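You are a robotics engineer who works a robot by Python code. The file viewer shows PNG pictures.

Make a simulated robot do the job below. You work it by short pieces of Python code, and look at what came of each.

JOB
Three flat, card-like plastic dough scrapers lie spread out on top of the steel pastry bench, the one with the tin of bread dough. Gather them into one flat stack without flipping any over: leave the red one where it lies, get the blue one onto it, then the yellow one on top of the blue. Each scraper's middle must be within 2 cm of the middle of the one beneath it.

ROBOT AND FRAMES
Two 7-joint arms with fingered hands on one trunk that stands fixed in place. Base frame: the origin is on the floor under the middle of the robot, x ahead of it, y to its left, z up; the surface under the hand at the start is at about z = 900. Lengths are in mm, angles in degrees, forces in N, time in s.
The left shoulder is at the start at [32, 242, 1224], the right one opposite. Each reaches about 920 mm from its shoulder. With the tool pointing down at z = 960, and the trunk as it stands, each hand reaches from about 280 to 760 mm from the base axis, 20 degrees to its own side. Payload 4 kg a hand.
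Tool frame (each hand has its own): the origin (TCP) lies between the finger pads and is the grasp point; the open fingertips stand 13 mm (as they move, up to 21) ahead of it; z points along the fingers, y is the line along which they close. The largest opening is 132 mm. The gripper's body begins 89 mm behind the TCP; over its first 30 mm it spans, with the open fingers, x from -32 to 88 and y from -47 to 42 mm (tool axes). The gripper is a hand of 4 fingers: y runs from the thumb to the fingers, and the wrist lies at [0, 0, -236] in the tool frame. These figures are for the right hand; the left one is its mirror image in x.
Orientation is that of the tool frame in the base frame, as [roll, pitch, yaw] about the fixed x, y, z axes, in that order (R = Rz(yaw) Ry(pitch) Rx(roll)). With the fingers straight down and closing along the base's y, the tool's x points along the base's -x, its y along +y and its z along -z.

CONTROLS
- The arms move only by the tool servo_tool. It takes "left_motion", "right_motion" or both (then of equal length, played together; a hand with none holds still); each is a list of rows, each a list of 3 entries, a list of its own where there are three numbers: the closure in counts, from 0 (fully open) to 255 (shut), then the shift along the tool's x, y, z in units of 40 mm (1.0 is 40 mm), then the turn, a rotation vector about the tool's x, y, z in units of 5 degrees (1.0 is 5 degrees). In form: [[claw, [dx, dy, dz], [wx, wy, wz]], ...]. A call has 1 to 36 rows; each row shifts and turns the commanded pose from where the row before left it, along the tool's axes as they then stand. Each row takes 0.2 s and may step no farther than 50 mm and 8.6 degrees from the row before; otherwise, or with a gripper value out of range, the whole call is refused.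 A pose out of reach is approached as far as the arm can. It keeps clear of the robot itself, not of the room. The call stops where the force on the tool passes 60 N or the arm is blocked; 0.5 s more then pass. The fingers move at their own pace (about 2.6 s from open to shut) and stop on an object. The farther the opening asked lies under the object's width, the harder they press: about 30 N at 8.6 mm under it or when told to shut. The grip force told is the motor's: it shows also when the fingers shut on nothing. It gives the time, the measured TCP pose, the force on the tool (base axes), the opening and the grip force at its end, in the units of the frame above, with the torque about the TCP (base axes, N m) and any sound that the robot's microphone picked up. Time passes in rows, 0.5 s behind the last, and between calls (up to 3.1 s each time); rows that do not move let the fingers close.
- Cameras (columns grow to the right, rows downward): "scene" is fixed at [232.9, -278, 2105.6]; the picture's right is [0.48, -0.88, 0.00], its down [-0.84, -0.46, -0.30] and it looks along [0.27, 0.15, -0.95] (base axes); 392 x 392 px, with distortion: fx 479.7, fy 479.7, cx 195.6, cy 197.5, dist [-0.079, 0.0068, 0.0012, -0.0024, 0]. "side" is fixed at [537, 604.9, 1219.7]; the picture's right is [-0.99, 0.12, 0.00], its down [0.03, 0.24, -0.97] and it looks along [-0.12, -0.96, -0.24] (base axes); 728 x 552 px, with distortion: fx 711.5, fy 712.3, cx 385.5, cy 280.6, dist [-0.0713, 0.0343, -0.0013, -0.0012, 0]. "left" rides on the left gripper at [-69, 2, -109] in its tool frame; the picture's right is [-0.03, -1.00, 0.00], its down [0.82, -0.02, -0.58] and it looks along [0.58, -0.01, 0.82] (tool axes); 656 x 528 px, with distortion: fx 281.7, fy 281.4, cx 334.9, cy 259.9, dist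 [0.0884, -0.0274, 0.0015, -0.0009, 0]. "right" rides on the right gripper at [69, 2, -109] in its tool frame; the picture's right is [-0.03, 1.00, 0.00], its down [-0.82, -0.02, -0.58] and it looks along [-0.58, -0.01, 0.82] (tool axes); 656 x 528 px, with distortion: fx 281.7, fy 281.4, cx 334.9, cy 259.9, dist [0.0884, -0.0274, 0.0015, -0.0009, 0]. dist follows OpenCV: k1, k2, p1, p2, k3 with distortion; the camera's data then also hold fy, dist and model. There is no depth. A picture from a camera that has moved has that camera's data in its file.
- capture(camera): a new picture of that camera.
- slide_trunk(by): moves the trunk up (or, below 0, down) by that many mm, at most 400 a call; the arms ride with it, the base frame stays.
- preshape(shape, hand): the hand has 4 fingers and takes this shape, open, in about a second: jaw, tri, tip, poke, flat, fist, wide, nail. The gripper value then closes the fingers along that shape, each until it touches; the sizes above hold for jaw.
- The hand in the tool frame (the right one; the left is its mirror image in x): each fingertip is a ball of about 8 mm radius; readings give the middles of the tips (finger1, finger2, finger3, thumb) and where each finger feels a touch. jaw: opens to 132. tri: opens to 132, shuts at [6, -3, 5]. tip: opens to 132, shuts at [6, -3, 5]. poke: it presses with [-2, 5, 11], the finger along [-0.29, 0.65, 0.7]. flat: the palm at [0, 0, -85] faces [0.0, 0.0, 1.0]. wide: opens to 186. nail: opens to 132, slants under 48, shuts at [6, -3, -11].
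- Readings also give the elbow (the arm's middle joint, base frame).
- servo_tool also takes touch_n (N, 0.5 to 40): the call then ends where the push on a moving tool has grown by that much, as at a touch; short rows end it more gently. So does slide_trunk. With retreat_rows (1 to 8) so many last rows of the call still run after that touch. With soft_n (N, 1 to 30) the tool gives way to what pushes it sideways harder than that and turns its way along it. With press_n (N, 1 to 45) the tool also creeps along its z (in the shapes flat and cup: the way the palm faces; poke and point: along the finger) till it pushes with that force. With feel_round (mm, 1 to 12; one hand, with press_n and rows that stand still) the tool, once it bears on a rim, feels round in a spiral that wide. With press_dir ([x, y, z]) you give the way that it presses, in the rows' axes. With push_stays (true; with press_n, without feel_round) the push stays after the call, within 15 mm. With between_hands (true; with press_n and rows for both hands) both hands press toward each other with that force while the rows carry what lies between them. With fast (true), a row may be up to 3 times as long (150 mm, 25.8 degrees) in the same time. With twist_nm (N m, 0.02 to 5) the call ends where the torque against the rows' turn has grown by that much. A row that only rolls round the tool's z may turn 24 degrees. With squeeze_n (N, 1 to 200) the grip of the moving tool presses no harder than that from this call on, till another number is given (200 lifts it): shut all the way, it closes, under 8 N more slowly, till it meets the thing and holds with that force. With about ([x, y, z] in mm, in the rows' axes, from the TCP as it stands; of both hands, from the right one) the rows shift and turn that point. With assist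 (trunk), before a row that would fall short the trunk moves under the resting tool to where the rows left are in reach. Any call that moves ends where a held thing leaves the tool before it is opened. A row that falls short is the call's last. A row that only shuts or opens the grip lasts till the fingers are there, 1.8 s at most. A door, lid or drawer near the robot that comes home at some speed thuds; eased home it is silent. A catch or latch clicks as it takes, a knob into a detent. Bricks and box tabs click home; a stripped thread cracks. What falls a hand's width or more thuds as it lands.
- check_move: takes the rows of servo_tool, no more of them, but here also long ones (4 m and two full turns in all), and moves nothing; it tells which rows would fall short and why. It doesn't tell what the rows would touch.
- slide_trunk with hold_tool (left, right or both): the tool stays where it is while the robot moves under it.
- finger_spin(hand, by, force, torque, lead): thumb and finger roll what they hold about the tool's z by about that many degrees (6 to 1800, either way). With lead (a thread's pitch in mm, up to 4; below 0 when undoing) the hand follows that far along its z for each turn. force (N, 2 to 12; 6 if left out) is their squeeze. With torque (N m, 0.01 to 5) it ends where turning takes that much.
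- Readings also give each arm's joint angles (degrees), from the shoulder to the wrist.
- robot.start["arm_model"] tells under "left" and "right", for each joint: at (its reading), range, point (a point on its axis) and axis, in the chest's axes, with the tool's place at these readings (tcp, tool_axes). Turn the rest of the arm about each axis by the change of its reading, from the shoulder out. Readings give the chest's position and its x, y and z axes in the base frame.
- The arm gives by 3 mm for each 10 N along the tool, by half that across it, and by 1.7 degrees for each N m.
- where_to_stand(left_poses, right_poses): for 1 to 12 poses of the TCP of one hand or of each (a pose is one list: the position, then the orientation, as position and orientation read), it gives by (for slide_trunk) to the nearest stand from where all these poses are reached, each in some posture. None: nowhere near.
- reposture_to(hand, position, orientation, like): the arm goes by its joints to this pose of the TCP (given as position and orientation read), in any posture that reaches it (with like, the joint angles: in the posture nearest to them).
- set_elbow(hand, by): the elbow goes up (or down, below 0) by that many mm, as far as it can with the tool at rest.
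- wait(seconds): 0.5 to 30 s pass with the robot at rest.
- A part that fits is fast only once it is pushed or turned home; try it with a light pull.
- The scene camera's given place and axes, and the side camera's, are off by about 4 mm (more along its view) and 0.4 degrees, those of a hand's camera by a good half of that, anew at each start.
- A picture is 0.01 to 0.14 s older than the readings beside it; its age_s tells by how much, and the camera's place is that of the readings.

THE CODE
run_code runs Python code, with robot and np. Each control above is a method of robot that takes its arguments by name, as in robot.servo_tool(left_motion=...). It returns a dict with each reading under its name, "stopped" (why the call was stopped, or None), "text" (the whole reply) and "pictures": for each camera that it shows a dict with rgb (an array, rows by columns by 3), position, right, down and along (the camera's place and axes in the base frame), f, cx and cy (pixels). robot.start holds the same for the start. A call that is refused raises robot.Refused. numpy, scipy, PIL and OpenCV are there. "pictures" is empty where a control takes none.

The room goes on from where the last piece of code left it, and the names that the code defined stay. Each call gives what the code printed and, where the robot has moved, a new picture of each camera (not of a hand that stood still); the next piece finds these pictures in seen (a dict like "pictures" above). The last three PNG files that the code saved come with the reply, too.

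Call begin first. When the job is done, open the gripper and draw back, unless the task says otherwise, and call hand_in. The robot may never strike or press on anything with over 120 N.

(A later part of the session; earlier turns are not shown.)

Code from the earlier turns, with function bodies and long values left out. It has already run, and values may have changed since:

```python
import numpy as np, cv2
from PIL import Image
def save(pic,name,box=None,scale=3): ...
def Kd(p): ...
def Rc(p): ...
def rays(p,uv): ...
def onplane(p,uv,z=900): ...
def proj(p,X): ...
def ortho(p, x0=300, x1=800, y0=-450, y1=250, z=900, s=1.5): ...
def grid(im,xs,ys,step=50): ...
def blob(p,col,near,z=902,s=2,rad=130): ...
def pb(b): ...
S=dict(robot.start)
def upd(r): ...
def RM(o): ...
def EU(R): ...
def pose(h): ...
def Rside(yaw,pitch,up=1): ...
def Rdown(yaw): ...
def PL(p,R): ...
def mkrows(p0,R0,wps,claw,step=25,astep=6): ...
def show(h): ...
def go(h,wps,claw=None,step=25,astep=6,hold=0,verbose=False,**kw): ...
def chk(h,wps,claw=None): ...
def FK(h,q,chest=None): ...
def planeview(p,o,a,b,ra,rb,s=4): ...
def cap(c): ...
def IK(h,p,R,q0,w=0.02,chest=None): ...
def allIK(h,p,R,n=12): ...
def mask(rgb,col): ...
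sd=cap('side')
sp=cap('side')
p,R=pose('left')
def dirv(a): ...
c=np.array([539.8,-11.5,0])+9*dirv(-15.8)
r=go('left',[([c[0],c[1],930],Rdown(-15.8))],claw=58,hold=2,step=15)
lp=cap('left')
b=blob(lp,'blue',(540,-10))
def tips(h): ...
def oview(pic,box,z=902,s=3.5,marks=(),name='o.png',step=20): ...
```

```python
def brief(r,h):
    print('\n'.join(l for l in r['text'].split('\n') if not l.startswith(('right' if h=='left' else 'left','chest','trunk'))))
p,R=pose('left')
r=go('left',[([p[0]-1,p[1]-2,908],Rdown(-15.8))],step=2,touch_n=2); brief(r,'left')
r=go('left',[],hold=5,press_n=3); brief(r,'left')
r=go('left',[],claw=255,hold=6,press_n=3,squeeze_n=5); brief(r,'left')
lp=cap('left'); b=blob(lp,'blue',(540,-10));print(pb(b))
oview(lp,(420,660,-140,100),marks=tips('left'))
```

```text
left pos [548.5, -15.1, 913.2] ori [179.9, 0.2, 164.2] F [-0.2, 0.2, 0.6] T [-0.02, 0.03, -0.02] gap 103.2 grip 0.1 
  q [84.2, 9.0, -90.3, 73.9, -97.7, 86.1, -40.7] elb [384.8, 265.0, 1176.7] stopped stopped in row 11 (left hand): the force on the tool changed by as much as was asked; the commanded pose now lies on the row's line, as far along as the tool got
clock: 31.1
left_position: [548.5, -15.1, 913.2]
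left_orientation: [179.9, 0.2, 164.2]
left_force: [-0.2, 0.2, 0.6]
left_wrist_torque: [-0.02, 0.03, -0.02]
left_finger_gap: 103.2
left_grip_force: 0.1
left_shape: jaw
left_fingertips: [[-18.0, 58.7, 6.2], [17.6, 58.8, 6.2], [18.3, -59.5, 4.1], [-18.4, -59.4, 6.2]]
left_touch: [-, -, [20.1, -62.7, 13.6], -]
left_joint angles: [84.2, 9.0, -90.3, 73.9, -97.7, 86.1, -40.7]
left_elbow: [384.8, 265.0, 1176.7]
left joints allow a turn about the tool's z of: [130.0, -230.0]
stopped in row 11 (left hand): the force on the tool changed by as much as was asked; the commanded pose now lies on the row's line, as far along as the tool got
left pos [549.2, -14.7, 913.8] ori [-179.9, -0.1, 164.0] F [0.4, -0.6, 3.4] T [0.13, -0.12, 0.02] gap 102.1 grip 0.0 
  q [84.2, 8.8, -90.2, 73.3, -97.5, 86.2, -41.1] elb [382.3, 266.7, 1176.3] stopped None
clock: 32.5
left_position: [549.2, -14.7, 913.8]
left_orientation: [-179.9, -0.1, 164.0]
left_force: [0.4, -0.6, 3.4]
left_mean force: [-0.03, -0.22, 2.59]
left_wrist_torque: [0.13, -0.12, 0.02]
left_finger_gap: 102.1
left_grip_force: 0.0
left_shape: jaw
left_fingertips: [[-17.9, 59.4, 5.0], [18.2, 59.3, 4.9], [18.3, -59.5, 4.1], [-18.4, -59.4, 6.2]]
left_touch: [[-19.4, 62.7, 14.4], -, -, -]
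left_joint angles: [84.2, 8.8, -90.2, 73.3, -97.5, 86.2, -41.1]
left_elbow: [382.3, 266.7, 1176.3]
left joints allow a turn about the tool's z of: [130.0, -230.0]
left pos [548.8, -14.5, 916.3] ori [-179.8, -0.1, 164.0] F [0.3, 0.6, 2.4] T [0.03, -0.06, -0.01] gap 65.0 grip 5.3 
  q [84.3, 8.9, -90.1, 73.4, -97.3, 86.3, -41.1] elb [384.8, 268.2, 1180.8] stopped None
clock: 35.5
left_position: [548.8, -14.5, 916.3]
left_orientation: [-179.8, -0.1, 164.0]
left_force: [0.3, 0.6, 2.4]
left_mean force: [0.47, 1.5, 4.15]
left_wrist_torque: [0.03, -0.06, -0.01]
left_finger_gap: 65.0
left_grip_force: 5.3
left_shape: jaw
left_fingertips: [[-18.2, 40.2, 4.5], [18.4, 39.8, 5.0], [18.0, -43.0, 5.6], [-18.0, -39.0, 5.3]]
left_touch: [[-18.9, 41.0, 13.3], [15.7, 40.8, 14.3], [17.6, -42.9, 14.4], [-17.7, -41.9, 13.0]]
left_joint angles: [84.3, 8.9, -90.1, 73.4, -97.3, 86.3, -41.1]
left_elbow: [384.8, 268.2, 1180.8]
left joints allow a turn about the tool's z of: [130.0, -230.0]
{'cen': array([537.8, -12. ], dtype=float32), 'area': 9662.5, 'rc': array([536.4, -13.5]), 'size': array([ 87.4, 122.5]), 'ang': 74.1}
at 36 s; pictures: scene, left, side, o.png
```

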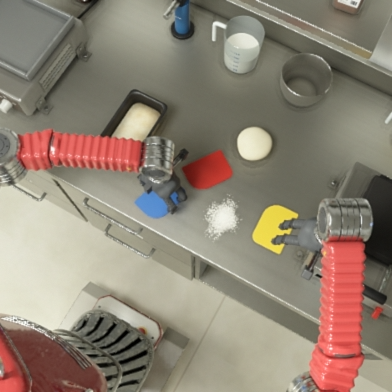

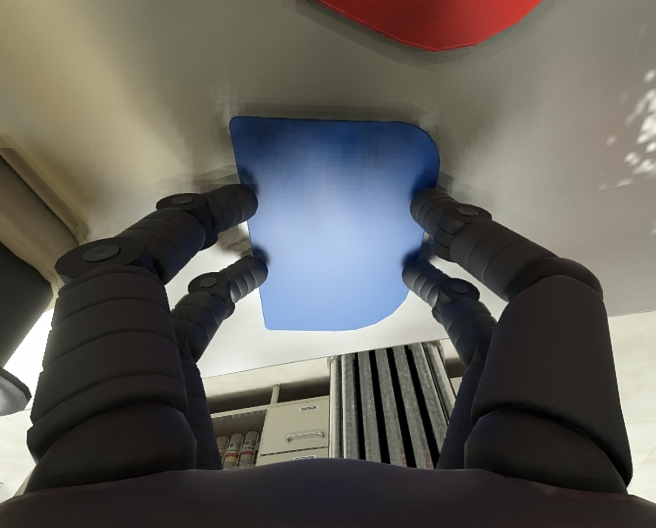

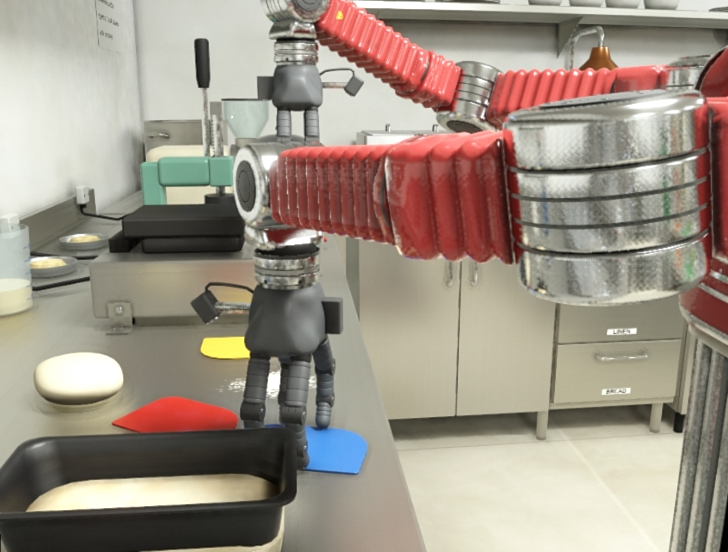

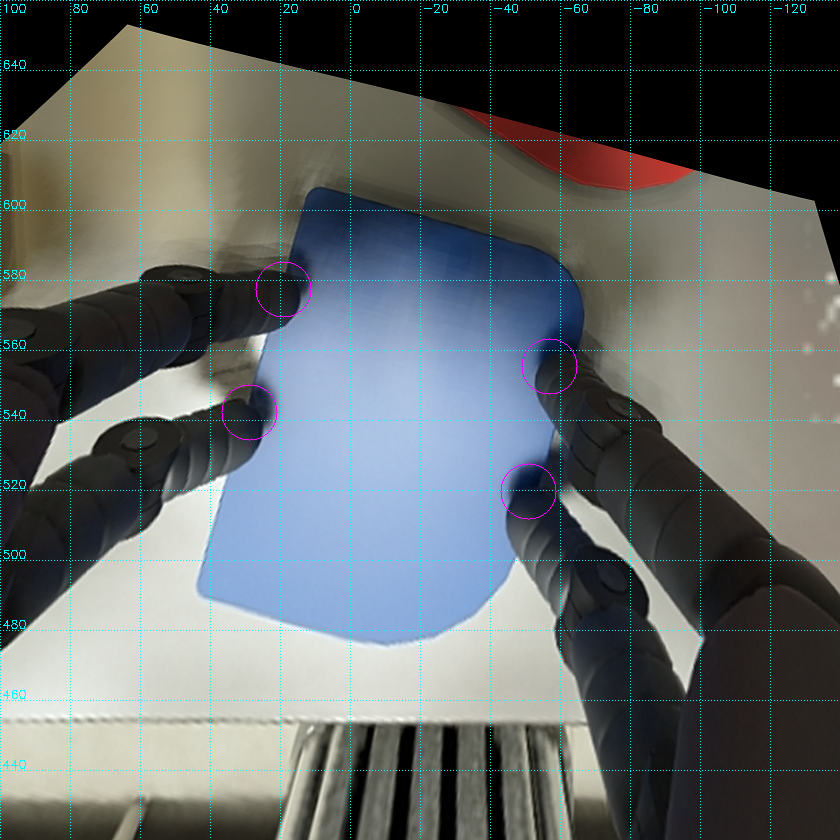

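```python
p,R=pose('left')
r=go('left',[([p[0],p[1],p[2]+10],R)],step=2.5,hold=2); brief(r,'left')
lp=cap('left'); b=blob(lp,'blue',(540,-10));print(pb(b))
sd=cap('side')
save(sd,'side.png',(240,380,400,490),7)
```

```text
left pos [549.2, -15.0, 923.6] ori [-179.6, -0.2, 164.1] F [0.1, -0.6, 0.1] T [-0.02, -0.01, 0.02] gap 65.4 grip 5.1 
  q [85.0, 9.0, -89.6, 73.7, -96.7, 87.0, -41.1] elb [384.6, 268.3, 1183.4] stopped None
clock: 36.9
left_position: [549.2, -15.0, 923.6]
left_orientation: [-179.6, -0.2, 164.1]
left_force: [0.1, -0.6, 0.1]
left_mean force: [-0.34, 0.27, -0.02]
left_wrist_torque: [-0.02, -0.01, 0.02]
left_finger_gap: 65.4
left_grip_force: 5.1
left_shape: jaw
left_fingertips: [[-18.2, 40.2, 4.5], [18.4, 39.8, 5.0], [18.0, -43.0, 5.6], [-18.1, -39.7, 5.7]]
left_touch: [[-18.8, 41.1, 14.0], [16.1, 41.1, 13.7], [18.4, -44.2, 14.0], [-19.1, -42.9, 13.8]]
left_joint angles: [85.0, 9.0, -89.6, 73.7, -96.7, 87.0, -41.1]
left_elbow: [384.6, 268.3, 1183.4]
left joints allow a turn about the tool's z of: [130.0, -210.0]
{'cen': array([532. , -11.2], dtype=float32), 'area': 11258.75, 'rc': array([530.7, -12.8]), 'size': array([ 94.2, 132.8]), 'ang': 74.0}
at 37 s; pictures: scene, left, side, side.png
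```

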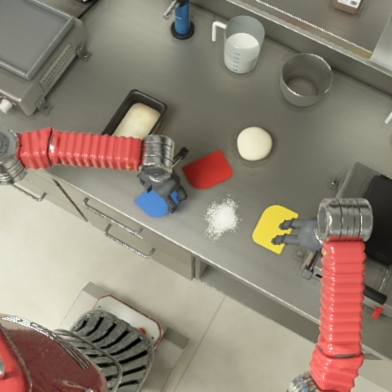

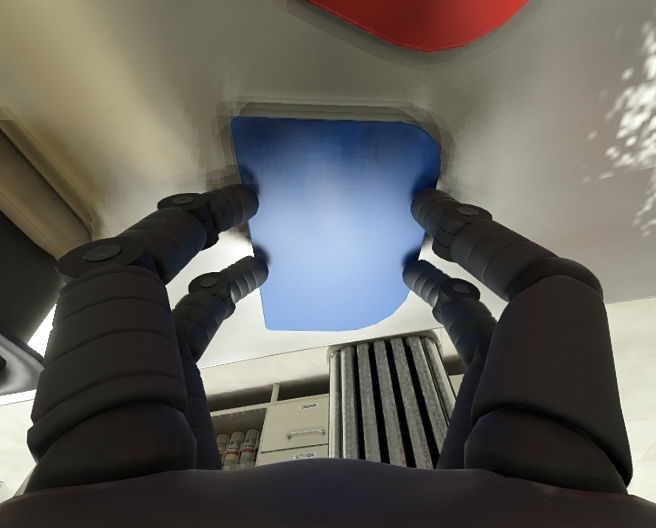

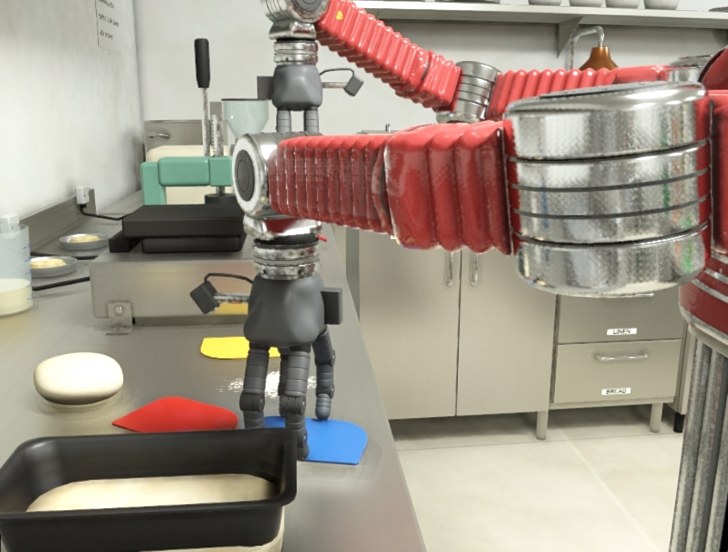

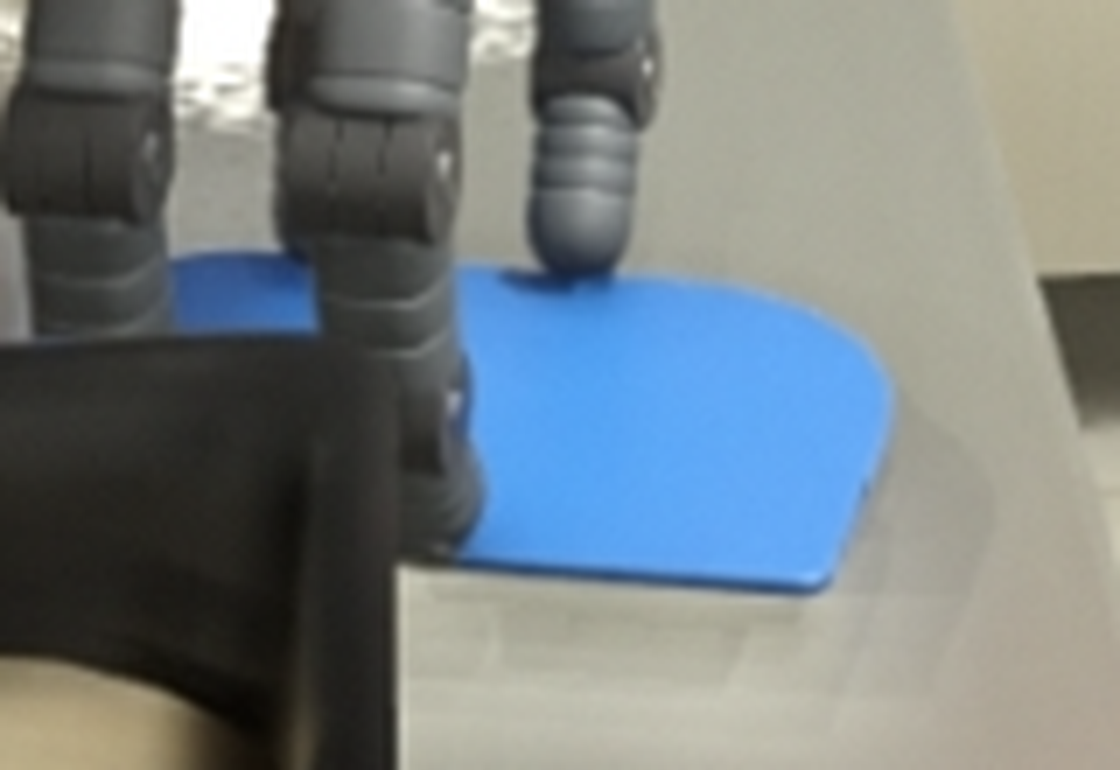

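```python
def held(h,col,pic):
    p,R=pose(h)
    b=blob(pic,col,p[:2],z=p[2]-13.6,rad=100)
    off=R.T@(np.r_[b['rc'],p[2]-13.6]-p)
    print('held',pb(b),'offset in tool',off.round(1))
    return b,off
b,offB=held('left','blue',lp)
redc=np.array([663,-86,0.]); 
Rt=Rdown(-34.7)
t=redc-Rt@np.r_[offB[:2],0]; t[2]=928
p,R=pose('left')
print(t)
r=go('left',[([p[0],p[1],928],R),(t,Rt)],step=6,astep=2,hold=2); brief(r,'left')
lp=cap('left'); b,off=held('left','blue',lp)
oview(lp,(560,800,-210,30),marks=tips('left'))
sd=cap('side')
save(sd,'side.png',(80,340,280,460),6)
```

```text
held {'cen': array([537.2, -12.6], dtype=float32), 'area': 9931.25, 'rc': array([536., -14.]), 'size': array([ 88.3, 124.8]), 'ang': 73.9} offset in tool [12.9 -2.6 13.7]
[675.08014331 -91.25185725 928.        ]
left pos [637.6, -69.2, 931.1] ori [179.6, 0.2, 150.6] F [-0.9, 0.4, -1.0] T [-0.01, -0.01, -0.01] gap 65.4 grip 4.9 
  q [86.8, -20.1, -90.1, 14.9, -93.7, 85.0, -84.2] elb [352.4, 91.9, 1192.1] stopped None
clock: 41.4
left_position: [637.6, -69.2, 931.1]
left_orientation: [179.6, 0.2, 150.6]
left_force: [-0.9, 0.4, -1.0]
left_wrist_torque: [-0.01, -0.01, -0.01]
left_finger_gap: 65.4
left_grip_force: 4.9
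left_shape: jaw
left_fingertips: [[-18.2, 40.2, 4.5], [18.4, 39.8, 5.0], [18.0, -43.0, 5.6], [-18.1, -39.7, 5.7]]
left_touch: [[-18.2, 40.3, 13.5], [16.1, 41.6, 13.8], [18.5, -43.9, 14.4], [-18.3, -44.2, 13.9]]
left_joint angles: [86.8, -20.1, -90.1, 14.9, -93.7, 85.0, -84.2]
left_elbow: [352.4, 91.9, 1192.1]
left hand out of reach, approached as far as the arm can: row 20 (row 20: the arm is stretched; short by 5.0 mm and 1.0 degrees)
left joints allow a turn about the tool's z of: [90.0, -10.0]
held {'cen': array([628.3, -62.5], dtype=float32), 'area': 9279.25, 'rc': array([626.8, -63.7]), 'size': array([ 85.8, 121.7]), 'ang': 60.6} offset in tool [12.2 -0.6 13.6]
at 41 s; pictures: scene, left, side, o.png, side.png
```

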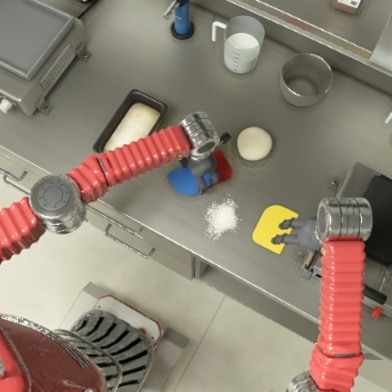

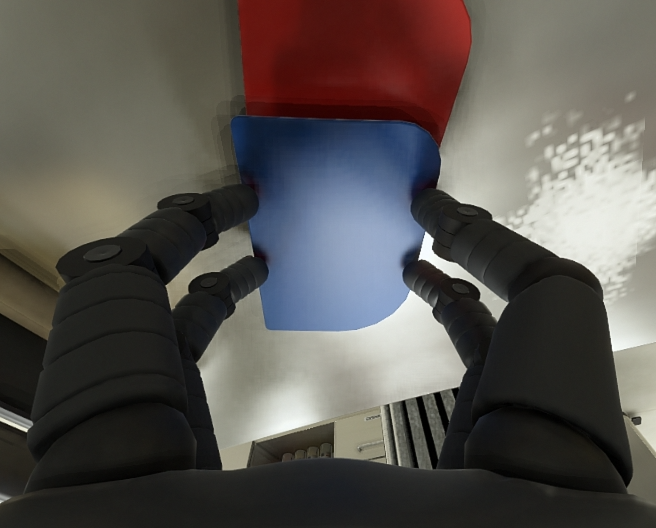

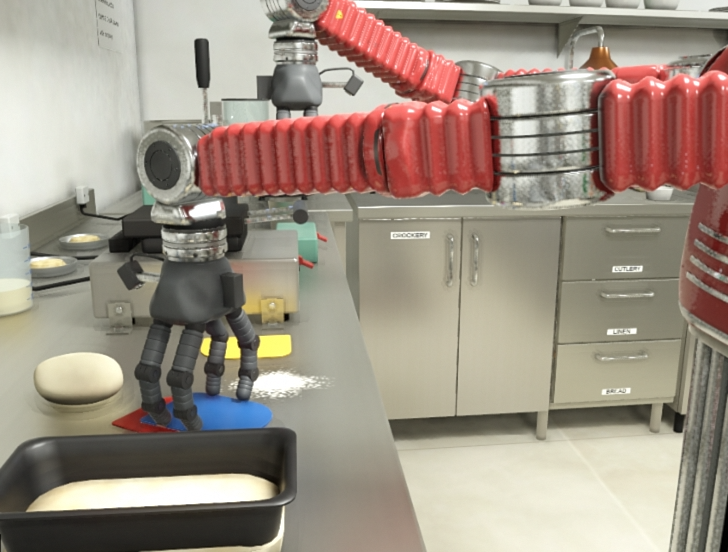

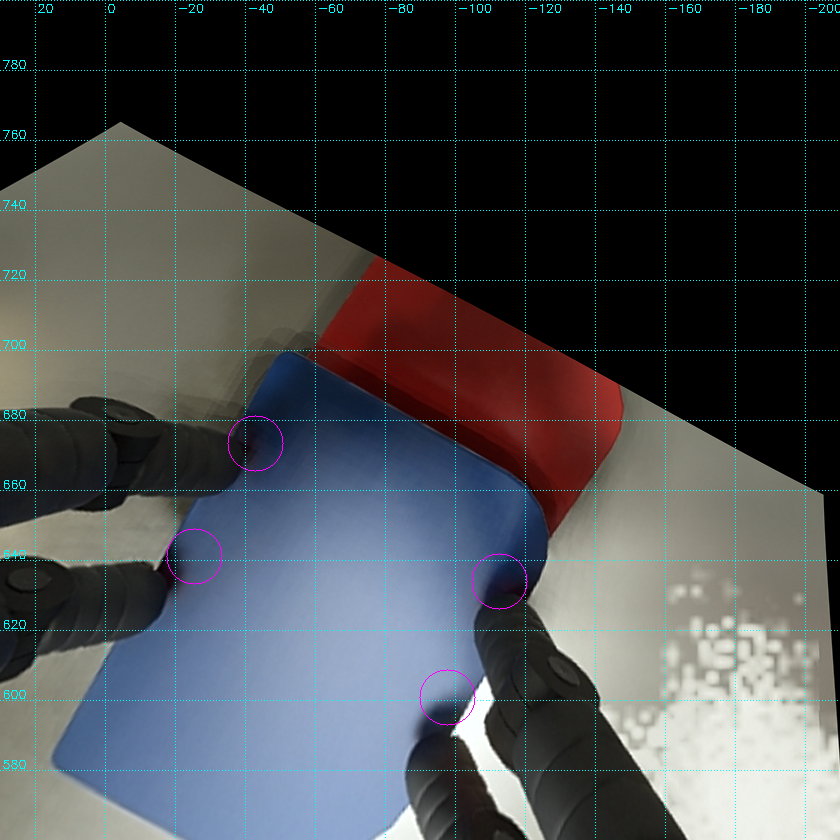

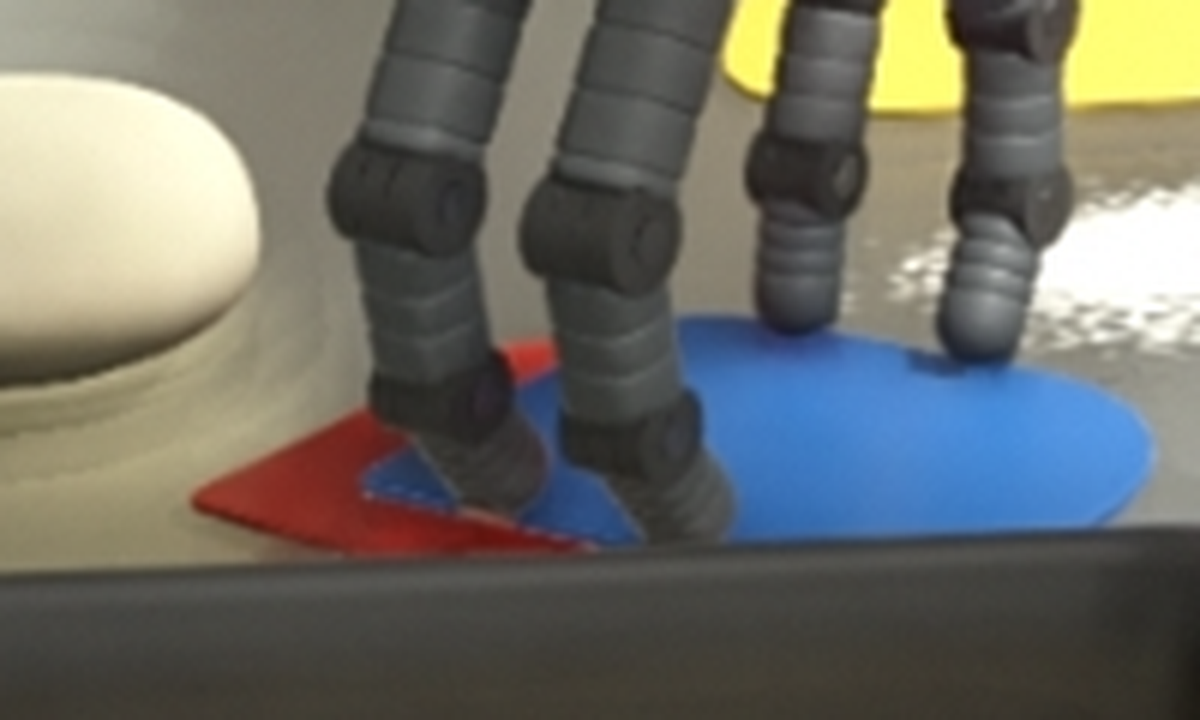

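```python
t=redc-Rt@np.array([12.2,-0.6,0]); t[2]=928
print(t)
chk('left',[(t,Rt)])
print(robot.where_to_stand(left_poses=[PL(t,Rt),PL([t[0],t[1],918],Rt)])['text'])
print(robot.where_to_stand(right_poses=[PL(t,Rt),PL([t[0],t[1],918],Rt)])['text'])
print(S['chest position'],S['chest axes'])
```

```text
[673.37172501 -92.45192376 928.        ]
left hand would fall short: row 1 (row 1: the arm is stretched; short by 43.0 mm and 5.0 degrees; no clear posture reaches the last pose from here; it does with the tool turned by [-17.0, -25.0, 0.0] degrees about the base axes; with assist the robot looks for a place from which the rows are in reach)
left fingertips at the last pose, as now bent (base frame): [[711.0, -70.0, 921.0], [682.0, -50.0, 921.0], [634.0, -118.0, 921.0], [666.0, -136.0, 920.0]]
by: None
by: -200.0
[12.9, 0.4, 1228.7] [[0.999, 0.0, -0.0453], [0.0, 1.0, 0.0001], [0.0453, -0.0001, 0.999]]
at 41 s; pictures: scene, side
```

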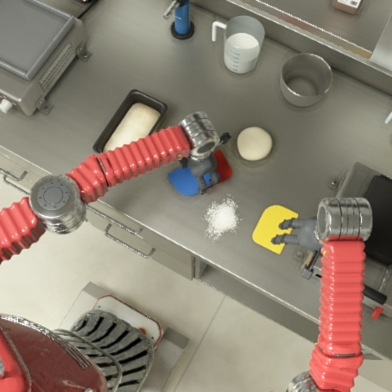

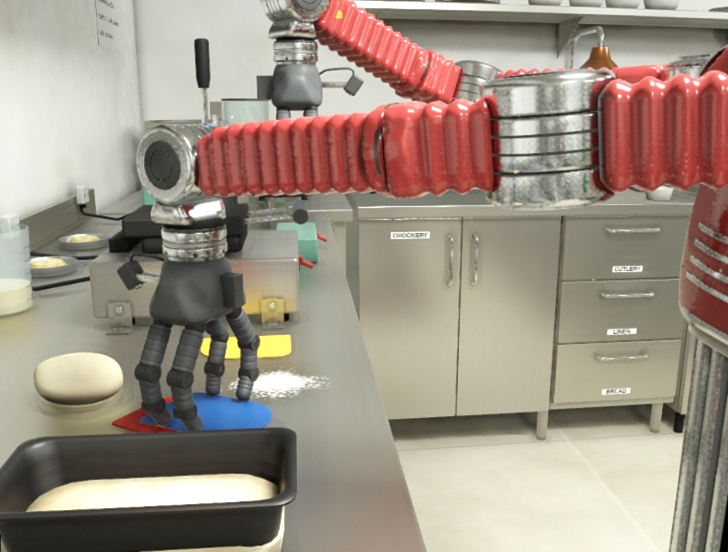

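```python
for yaw in (145.3,-34.7):
    print(yaw, IK('right',np.array([673,-92,918.]),Rdown(yaw),[88,30,-80,40,-94,90,10 if yaw>0 else 160]))
Rb=Rdown(-20)
t=np.array([535,-35,0.])-Rb@np.array([12.2,-0.6,0]); t[2]=928
r=go('left',[(t,Rb)],step=6,astep=2,hold=2)
p,R=pose('left')
r=go('left',[([p[0],p[1],912],Rb)],step=1.5,touch_n=1.5); brief(r,'left')
```

```text
145.3 (array([ 84.5,   5.2, -85.6,  38.2, -97.9,  85.9, -22.3]), 0.0, array([ 383., -243., 1182.]), array([ 673.,  -92., 1154.]))
-34.7 (array([ 84.3,   5.2, -85. ,  38.2, -98.5,  86.2, 157.6]), 0.0, array([ 383., -243., 1181.]), array([ 673.,  -92., 1154.]))
left pos [546.6, -40.2, 925.4] ori [-179.9, 0.2, 160.0] F [-0.3, 0.1, -0.5] T [-0.02, -0.03, -0.01] gap 65.4 grip 5.0 
  q [87.8, 5.7, -92.3, 71.8, -93.9, 85.6, -43.8] elb [384.6, 247.9, 1191.2] stopped None
left pos [546.3, -39.9, 916.8] ori [-179.9, 0.2, 160.0] F [0.2, -0.2, -0.7] T [0.01, -0.01, 0.03] gap 65.5 grip 5.5 
  q [87.1, 5.6, -92.7, 71.4, -94.4, 84.8, -44.0] elb [386.8, 244.1, 1183.7] stopped stopped in row 9 (left hand): the force on the tool changed by as much as was asked; the commanded pose now lies on the row's line, as far along as the tool got
clock: 47.6
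left_position: [546.3, -39.9, 916.8]
left_orientation: [-179.9, 0.2, 160.0]
left_force: [0.2, -0.2, -0.7]
left_wrist_torque: [0.01, -0.01, 0.03]
left_finger_gap: 65.5
left_grip_force: 5.5
left_shape: jaw
left_fingertips: [[-18.2, 40.2, 4.5], [18.4, 39.8, 5.0], [18.0, -43.0, 5.6], [-18.1, -39.7, 5.7]]
left_touch: [[-18.1, 41.2, 15.1], [17.2, 40.9, 13.4], [17.5, -44.2, 14.0], [-18.8, -44.7, 14.0]]
left_joint angles: [87.1, 5.6, -92.7, 71.4, -94.4, 84.8, -44.0]
left_elbow: [386.8, 244.1, 1183.7]
left joints allow a turn about the tool's z of: [120.0, -220.0]
stopped in row 9 (left hand): the force on the tool changed by as much as was asked; the commanded pose now lies on the row's line, as far along as the tool got
at 48 s; pictures: scene, left, side
```

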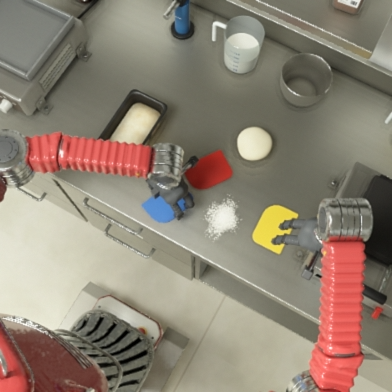

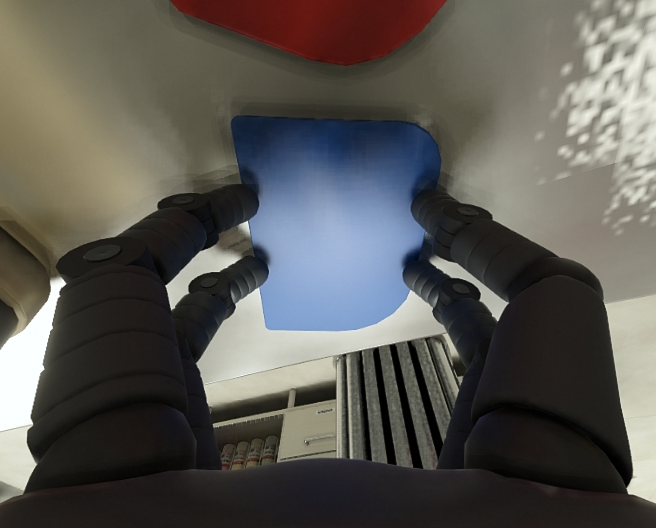

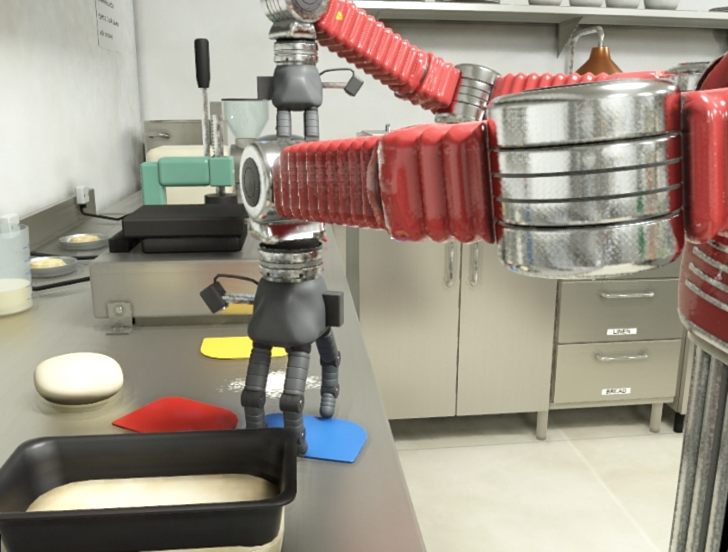

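```python
r=go('left',[],claw=85,hold=1)
p,R=pose('left')
r=go('left',[([p[0],p[1],935],R)],step=5)
lp=cap('left'); b=blob(lp,'blue',(535,-35));print(pb(b))
r=go('left',[([p[0],p[1],1080],R),([520,200,1130],Rdown(0))])
wps=[([547,-200,1100],Rdown(0)),([547,-120,1060],Rdown(80)),([547,-40,1000],Rdown(160))]
chk('right',wps+[([547,-40,916],Rdown(160)),([673,-92,918],Rdown(145.3))])
```

```text
left pos [546.7, -40.0, 915.5] ori [-179.9, 0.2, 160.0] F [-0.6, -0.5, -0.8] T [0.01, -0.02, 0.01] gap 86.8 grip 0.0 
  q [87.0, 5.5, -92.8, 71.3, -94.5, 84.8, -44.0] elb [383.6, 244.3, 1185.5] stopped None
left pos [546.9, -39.1, 933.8] ori [-179.9, 0.2, 160.0] F [0.4, 0.0, 0.2] T [0.01, 0.02, -0.01] gap 87.1 grip 0.1 
  q [88.6, 5.9, -91.9, 72.2, -93.4, 86.3, -43.6] elb [387.2, 249.3, 1195.7] stopped None
{'cen': array([537.5, -36.1], dtype=float32), 'area': 10042.75, 'rc': array([535.7, -37.1]), 'size': array([ 86.7, 122.1]), 'ang': 69.8}
left pos [520.3, 199.8, 1132.8] ori [-180.0, 0.0, -180.0] F [-0.3, 0.7, -0.6] T [0.0, 0.01, -0.01] gap 87.1 grip 0.1 
  q [105.4, 39.8, -84.5, 93.9, -79.1, 102.7, -34.2] elb [314.2, 448.3, 1293.5] stopped None
every row is in reach
right fingertips at the last pose, as now bent (base frame): [[645.0, -164.0, 915.0], [616.0, -144.0, 915.0], [700.0, -22.0, 914.0], [729.0, -42.0, 914.0]]
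at 53 s; pictures: scene, left, side
```

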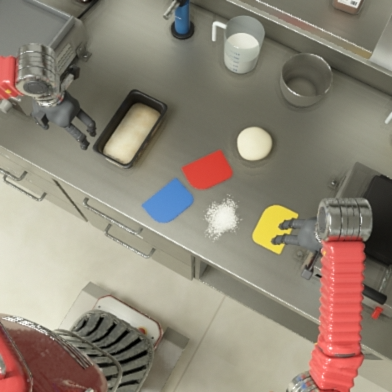

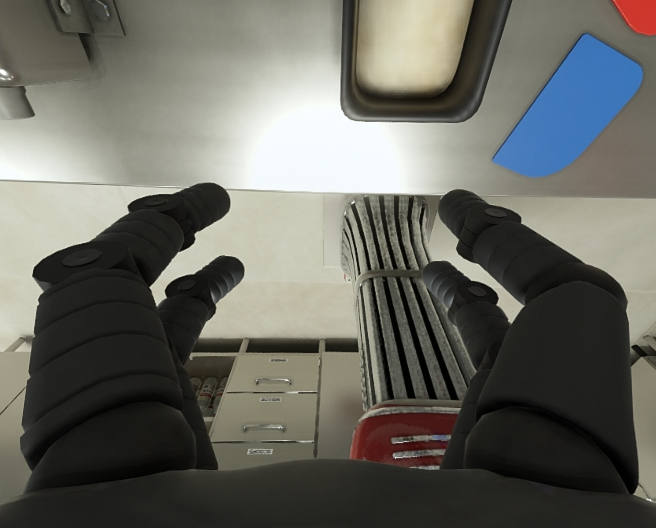

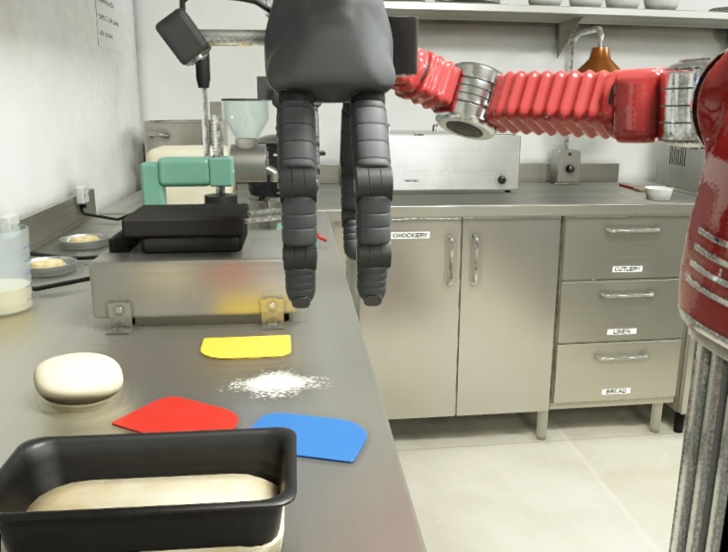

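```python
r=go('right',[([547,-200,1100],Rdown(0)),([600,-60,1020],Rdown(-10))],hold=2)
rp=cap('right'); bR=blob(rp,'red',(663,-86)); print('red',pb(bR))
oview(rp,(470,790,-230,60),s=2.8,name='o1.png')
c=np.array([535.7,-37.1,0])+11*dirv(-20.2)
r=go('right',[([560,-60,1020],Rdown(80)),([c[0],c[1],1000],Rdown(159.8))],claw=58)
r=go('right',[([c[0],c[1],930],Rdown(159.8))],claw=58,hold=2,step=15)
print(S['right_fingertips'])
rp=cap('right'); b=blob(rp,'blue',(535,-35));print(pb(b))
oview(rp,(420,660,-160,80),marks=tips('right'))
```

```text
right pos [600.5, -62.3, 1021.8] ori [-179.8, -0.1, 169.8] F [0.0, -0.1, 0.0] T [0.0, 0.0, 0.04] gap 131.9 grip 0.0 
  q [93.9, 15.1, -86.6, 68.4, -90.2, 94.2, 153.5] elb [381.7, -304.7, 1236.4] stopped None
red {'cen': array([666.1, -86.5], dtype=float32), 'area': 10032.75, 'rc': array([664.2, -87.1]), 'size': array([ 86.6, 122. ]), 'ang': 55.7}
right pos [544.9, -39.8, 1000.1] ori [-179.8, -0.2, -20.1] F [-0.3, -0.5, 0.0] T [0.0, -0.04, -0.03] gap 99.7 grip 0.1 
  q [91.7, 18.0, -86.8, 83.2, -91.5, 92.6, -4.9] elb [376.9, -324.1, 1225.0] stopped None
right pos [544.9, -41.1, 931.2] ori [179.8, 0.0, -20.0] F [0.1, 0.2, 0.3] T [0.04, 0.02, 0.01] gap 99.7 grip 0.1 
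  q [87.0, 17.7, -91.2, 81.8, -94.9, 86.5, -5.7] elb [377.5, -320.9, 1193.7] stopped None
[[18.2, 58.7, 5.0], [-17.8, 58.9, 5.1], [-17.6, -59.1, 5.3], [17.8, -58.9, 4.6]]
{'cen': array([539.6, -35.2], dtype=float32), 'area': 9395.75, 'rc': array([537.7, -36.1]), 'size': array([ 83.8, 118.2]), 'ang': 69.9}
at 66 s; pictures: scene, right, side, o1.png, o.png
```

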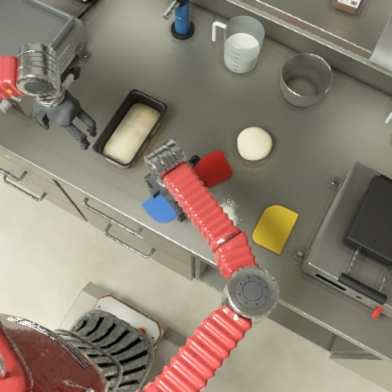

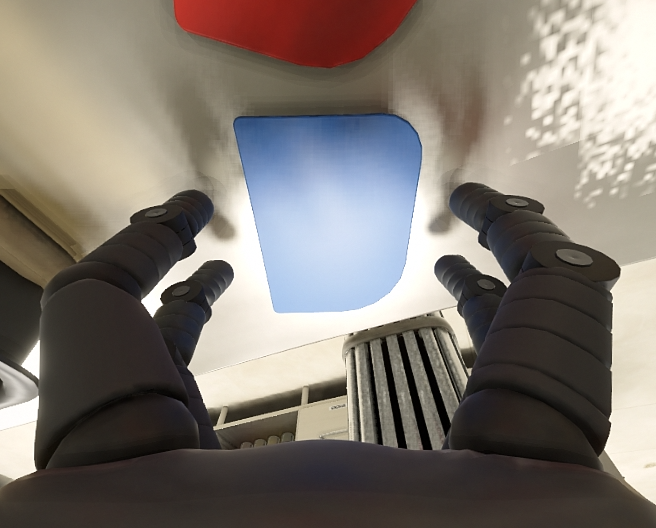

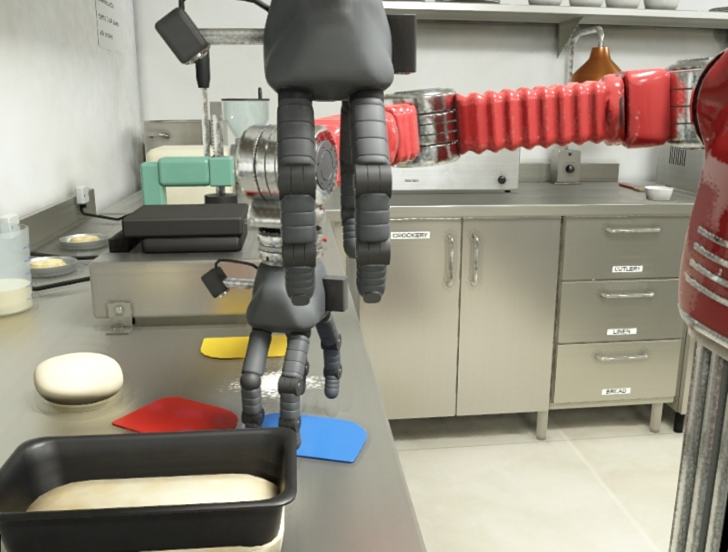

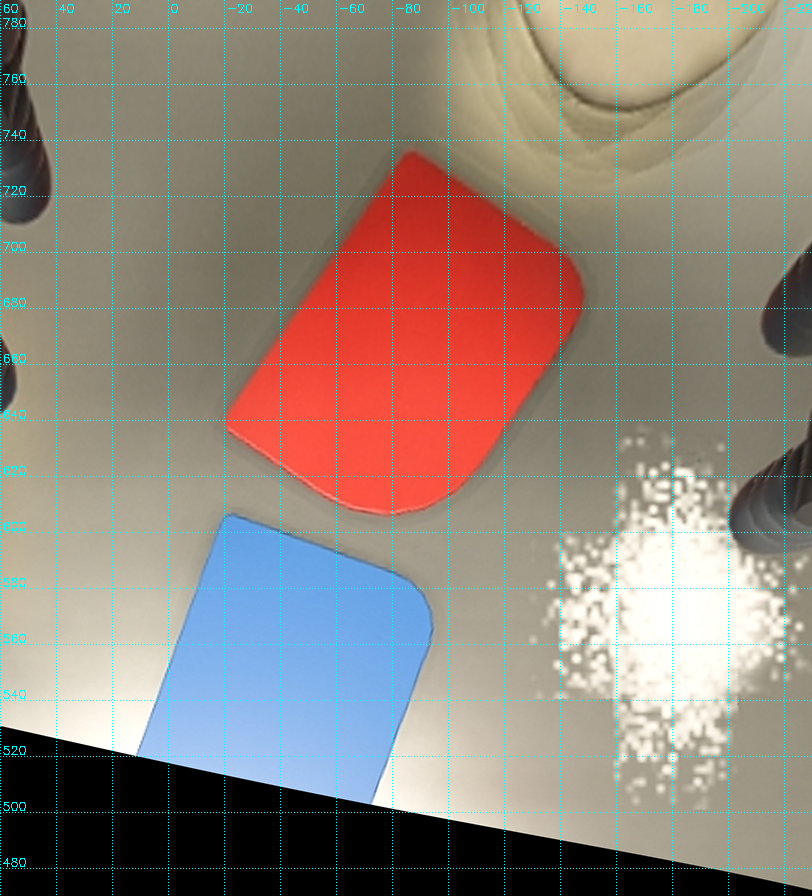

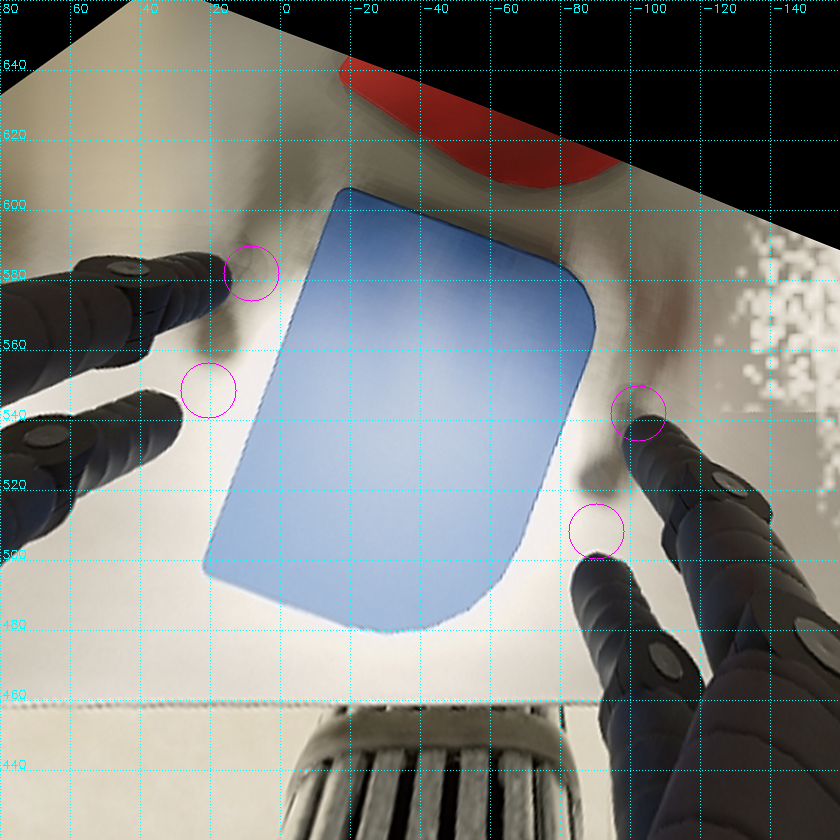

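```python
p,R=pose('right')
r=go('right',[([547,-40.5,908],Rdown(159.8))],step=2,touch_n=2)
r=go('right',[],hold=5,press_n=3); brief(r,'right')
r=go('right',[],claw=255,hold=6,press_n=3,squeeze_n=5); brief(r,'right')
if S['right_finger_gap']>58:
    p,R=pose('right')
    r=go('right',[([p[0],p[1],p[2]+10],R)],step=2.5,hold=2); brief(r,'right')
rp=cap('right'); b,offB=held('right','blue',rp)
sd=cap('side')
save(sd,'side.png',(220,370,400,490),6)
```

```text
right pos [547.6, -41.7, 913.7] ori [179.9, 0.1, -20.0] F [0.6, 0.3, 0.5] T [-0.01, -0.01, 0.02] gap 99.5 grip 0.2 
  q [85.7, 17.5, -91.8, 80.9, -96.0, 85.2, -6.1] elb [377.9, -320.0, 1183.1] stopped stopped in row 11 (right hand): the force on the tool changed by as much as was asked; the commanded pose now lies on the row's line, as far along as the tool got
right pos [548.2, -39.9, 915.1] ori [179.9, 0.1, -20.0] F [-0.7, -0.1, 2.8] T [0.1, -0.01, 0.0] gap 101.7 grip 0.0 
  q [85.6, 17.3, -91.8, 80.7, -96.0, 85.1, -6.2] elb [374.4, -316.7, 1183.0] stopped None
clock: 69.8
right_position: [548.2, -39.9, 915.1]
right_orientation: [179.9, 0.1, -20.0]
right_force: [-0.7, -0.1, 2.8]
right_mean force: [-0.34, -0.09, 3.31]
right_wrist_torque: [0.1, -0.01, 0.0]
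right_finger_gap: 101.7
right_grip_force: 0.0
right_shape: jaw
right_fingertips: [[18.2, 58.7, 5.0], [-17.8, 58.9, 5.1], [-17.6, -59.8, 5.3], [17.8, -58.9, 4.6]]
right_touch: [-, -, [-18.0, -63.7, 12.2], -]
right_joint angles: [85.6, 17.3, -91.8, 80.7, -96.0, 85.1, -6.2]
right_elbow: [374.4, -316.7, 1183.0]
right joints allow a turn about the tool's z of: [180.0, -160.0]
right pos [549.1, -41.2, 916.2] ori [179.8, 0.0, -20.1] F [-0.2, -0.8, 3.3] T [0.05, -0.01, 0.01] gap 65.9 grip 5.2 
  q [85.8, 17.3, -91.8, 80.7, -95.9, 85.4, -6.2] elb [376.3, -319.1, 1186.4] stopped None
clock: 72.2
right_position: [549.1, -41.2, 916.2]
right_orientation: [179.8, 0.0, -20.1]
right_force: [-0.2, -0.8, 3.3]
right_mean force: [-0.41, -0.81, 4.62]
right_wrist_torque: [0.05, -0.01, 0.01]
right_finger_gap: 65.9
right_grip_force: 5.2
right_shape: jaw
right_fingertips: [[18.2, 37.9, 4.8], [-17.7, 38.9, 4.8], [-17.2, -43.9, 5.8], [18.1, -42.5, 5.3]]
right_touch: [[18.0, 38.7, 13.9], [-19.0, 39.5, 13.5], [-17.9, -45.1, 14.2], [19.4, -45.3, 12.9]]
right_joint angles: [85.8, 17.3, -91.8, 80.7, -95.9, 85.4, -6.2]
right_elbow: [376.3, -319.1, 1186.4]
right joints allow a turn about the tool's z of: [180.0, -160.0]
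right pos [546.7, -40.5, 923.7] ori [179.9, 0.0, -20.1] F [-0.2, 0.2, 0.5] T [-0.03, -0.01, 0.0] gap 66.5 grip 5.2 
  q [86.5, 17.5, -91.3, 81.3, -95.4, 86.1, -5.9] elb [375.9, -322.6, 1188.1] stopped None
clock: 73.5
right_position: [546.7, -40.5, 923.7]
right_orientation: [179.9, 0.0, -20.1]
right_force: [-0.2, 0.2, 0.5]
right_mean force: [0.15, 0.74, -0.22]
right_wrist_torque: [-0.03, -0.01, 0.0]
right_finger_gap: 66.5
right_grip_force: 5.2
right_shape: jaw
right_fingertips: [[18.2, 37.9, 4.8], [-17.8, 37.0, 4.6], [-18.0, -44.1, 4.4], [18.1, -42.5, 5.3]]
right_touch: [[17.5, 39.3, 13.8], [-19.3, 39.8, 14.4], [-18.4, -45.1, 13.7], [19.0, -45.1, 13.3]]
right_joint angles: [86.5, 17.5, -91.3, 81.3, -95.4, 86.1, -5.9]
right_elbow: [375.9, -322.6, 1188.1]
right joints allow a turn about the tool's z of: [180.0, -160.0]
held {'cen': array([539.2, -30.3], dtype=float32), 'area': 9314.25, 'rc': array([538.1, -31.1]), 'size': array([ 86.2, 120.8]), 'ang': 70.4} offset in tool [-11.3  -5.9  13.6]
at 74 s; pictures: scene, right, side, side.png
```

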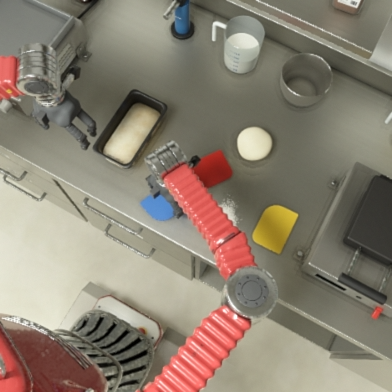

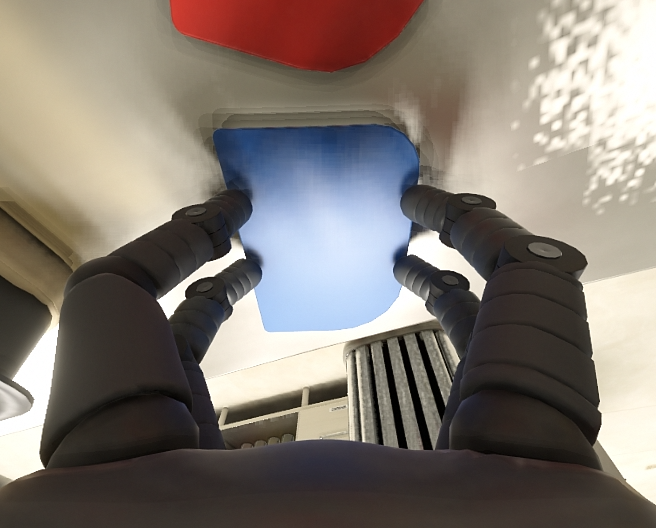

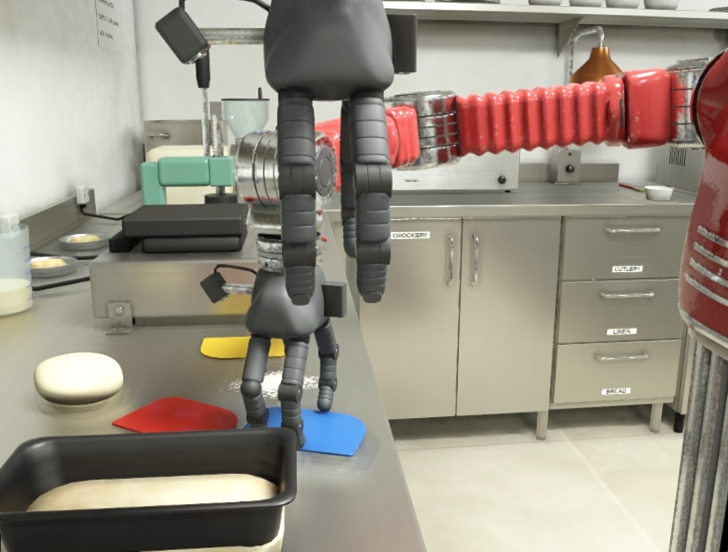

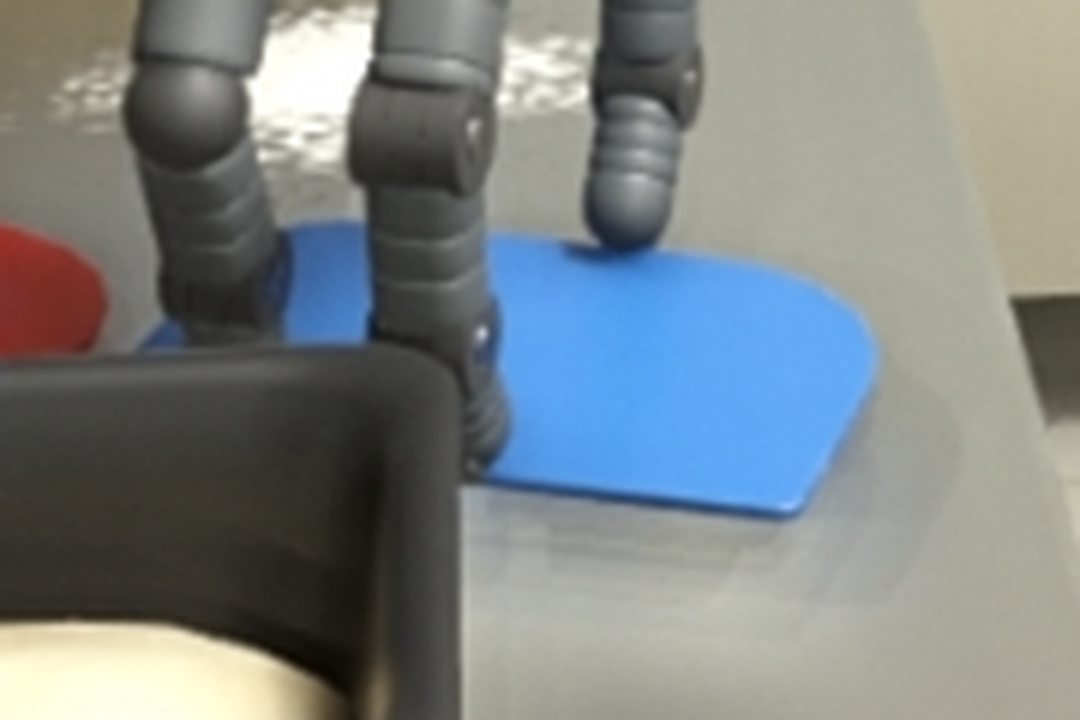

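```python
redc=np.array([664.2,-85.4,0.]); Rt=Rdown(145.2)
t=redc-Rt@np.array([-11.3,-3.5,0]); t[2]=927
print(t)
p,R=pose('right')
r=go('right',[([p[0],p[1],928],R),(t,Rt)],step=6,astep=2,hold=2); brief(r,'right')
rp=cap('right'); b,off=held('right','blue',rp)
oview(rp,(560,800,-210,30),marks=tips('right'))
sd=cap('side')
save(sd,'side.png',(80,340,280,460),6)
```

```text
[671.48148858 -94.72308555 927.        ]
right pos [671.9, -96.3, 928.6] ori [179.9, 0.2, -34.8] F [0.7, -0.1, 0.0] T [0.05, 0.02, 0.01] gap 66.5 grip 5.1 
  q [87.2, 6.8, -89.5, 41.0, -93.3, 86.0, -21.0] elb [384.1, -255.1, 1192.2] stopped None
clock: 78.8
right_position: [671.9, -96.3, 928.6]
right_orientation: [179.9, 0.2, -34.8]
right_force: [0.7, -0.1, 0.0]
right_mean force: [0.41, 0.14, -0.8]
right_wrist_torque: [0.05, 0.02, 0.01]
right_finger_gap: 66.5
right_grip_force: 5.1
right_shape: jaw
right_fingertips: [[18.2, 37.9, 4.8], [-17.8, 37.0, 4.6], [-18.0, -44.1, 4.4], [18.1, -42.5, 5.3]]
right_touch: [[18.2, 39.6, 14.3], [-19.0, 39.5, 13.9], [-18.4, -46.0, 13.6], [19.0, -45.2, 12.8]]
right_joint angles: [87.2, 6.8, -89.5, 41.0, -93.3, 86.0, -21.0]
right_elbow: [384.1, -255.1, 1192.2]
right joints allow a turn about the tool's z of: [190.0, -150.0]
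held {'cen': array([666.9, -81.7], dtype=float32), 'area': 8723.25, 'rc': array([664.9, -83.7]), 'size': array([ 84.9, 120.5]), 'ang': 55.8} offset in tool [-12.9  -6.4  13.6]
at 79 s; pictures: scene, right, side, o.png, side.png
```

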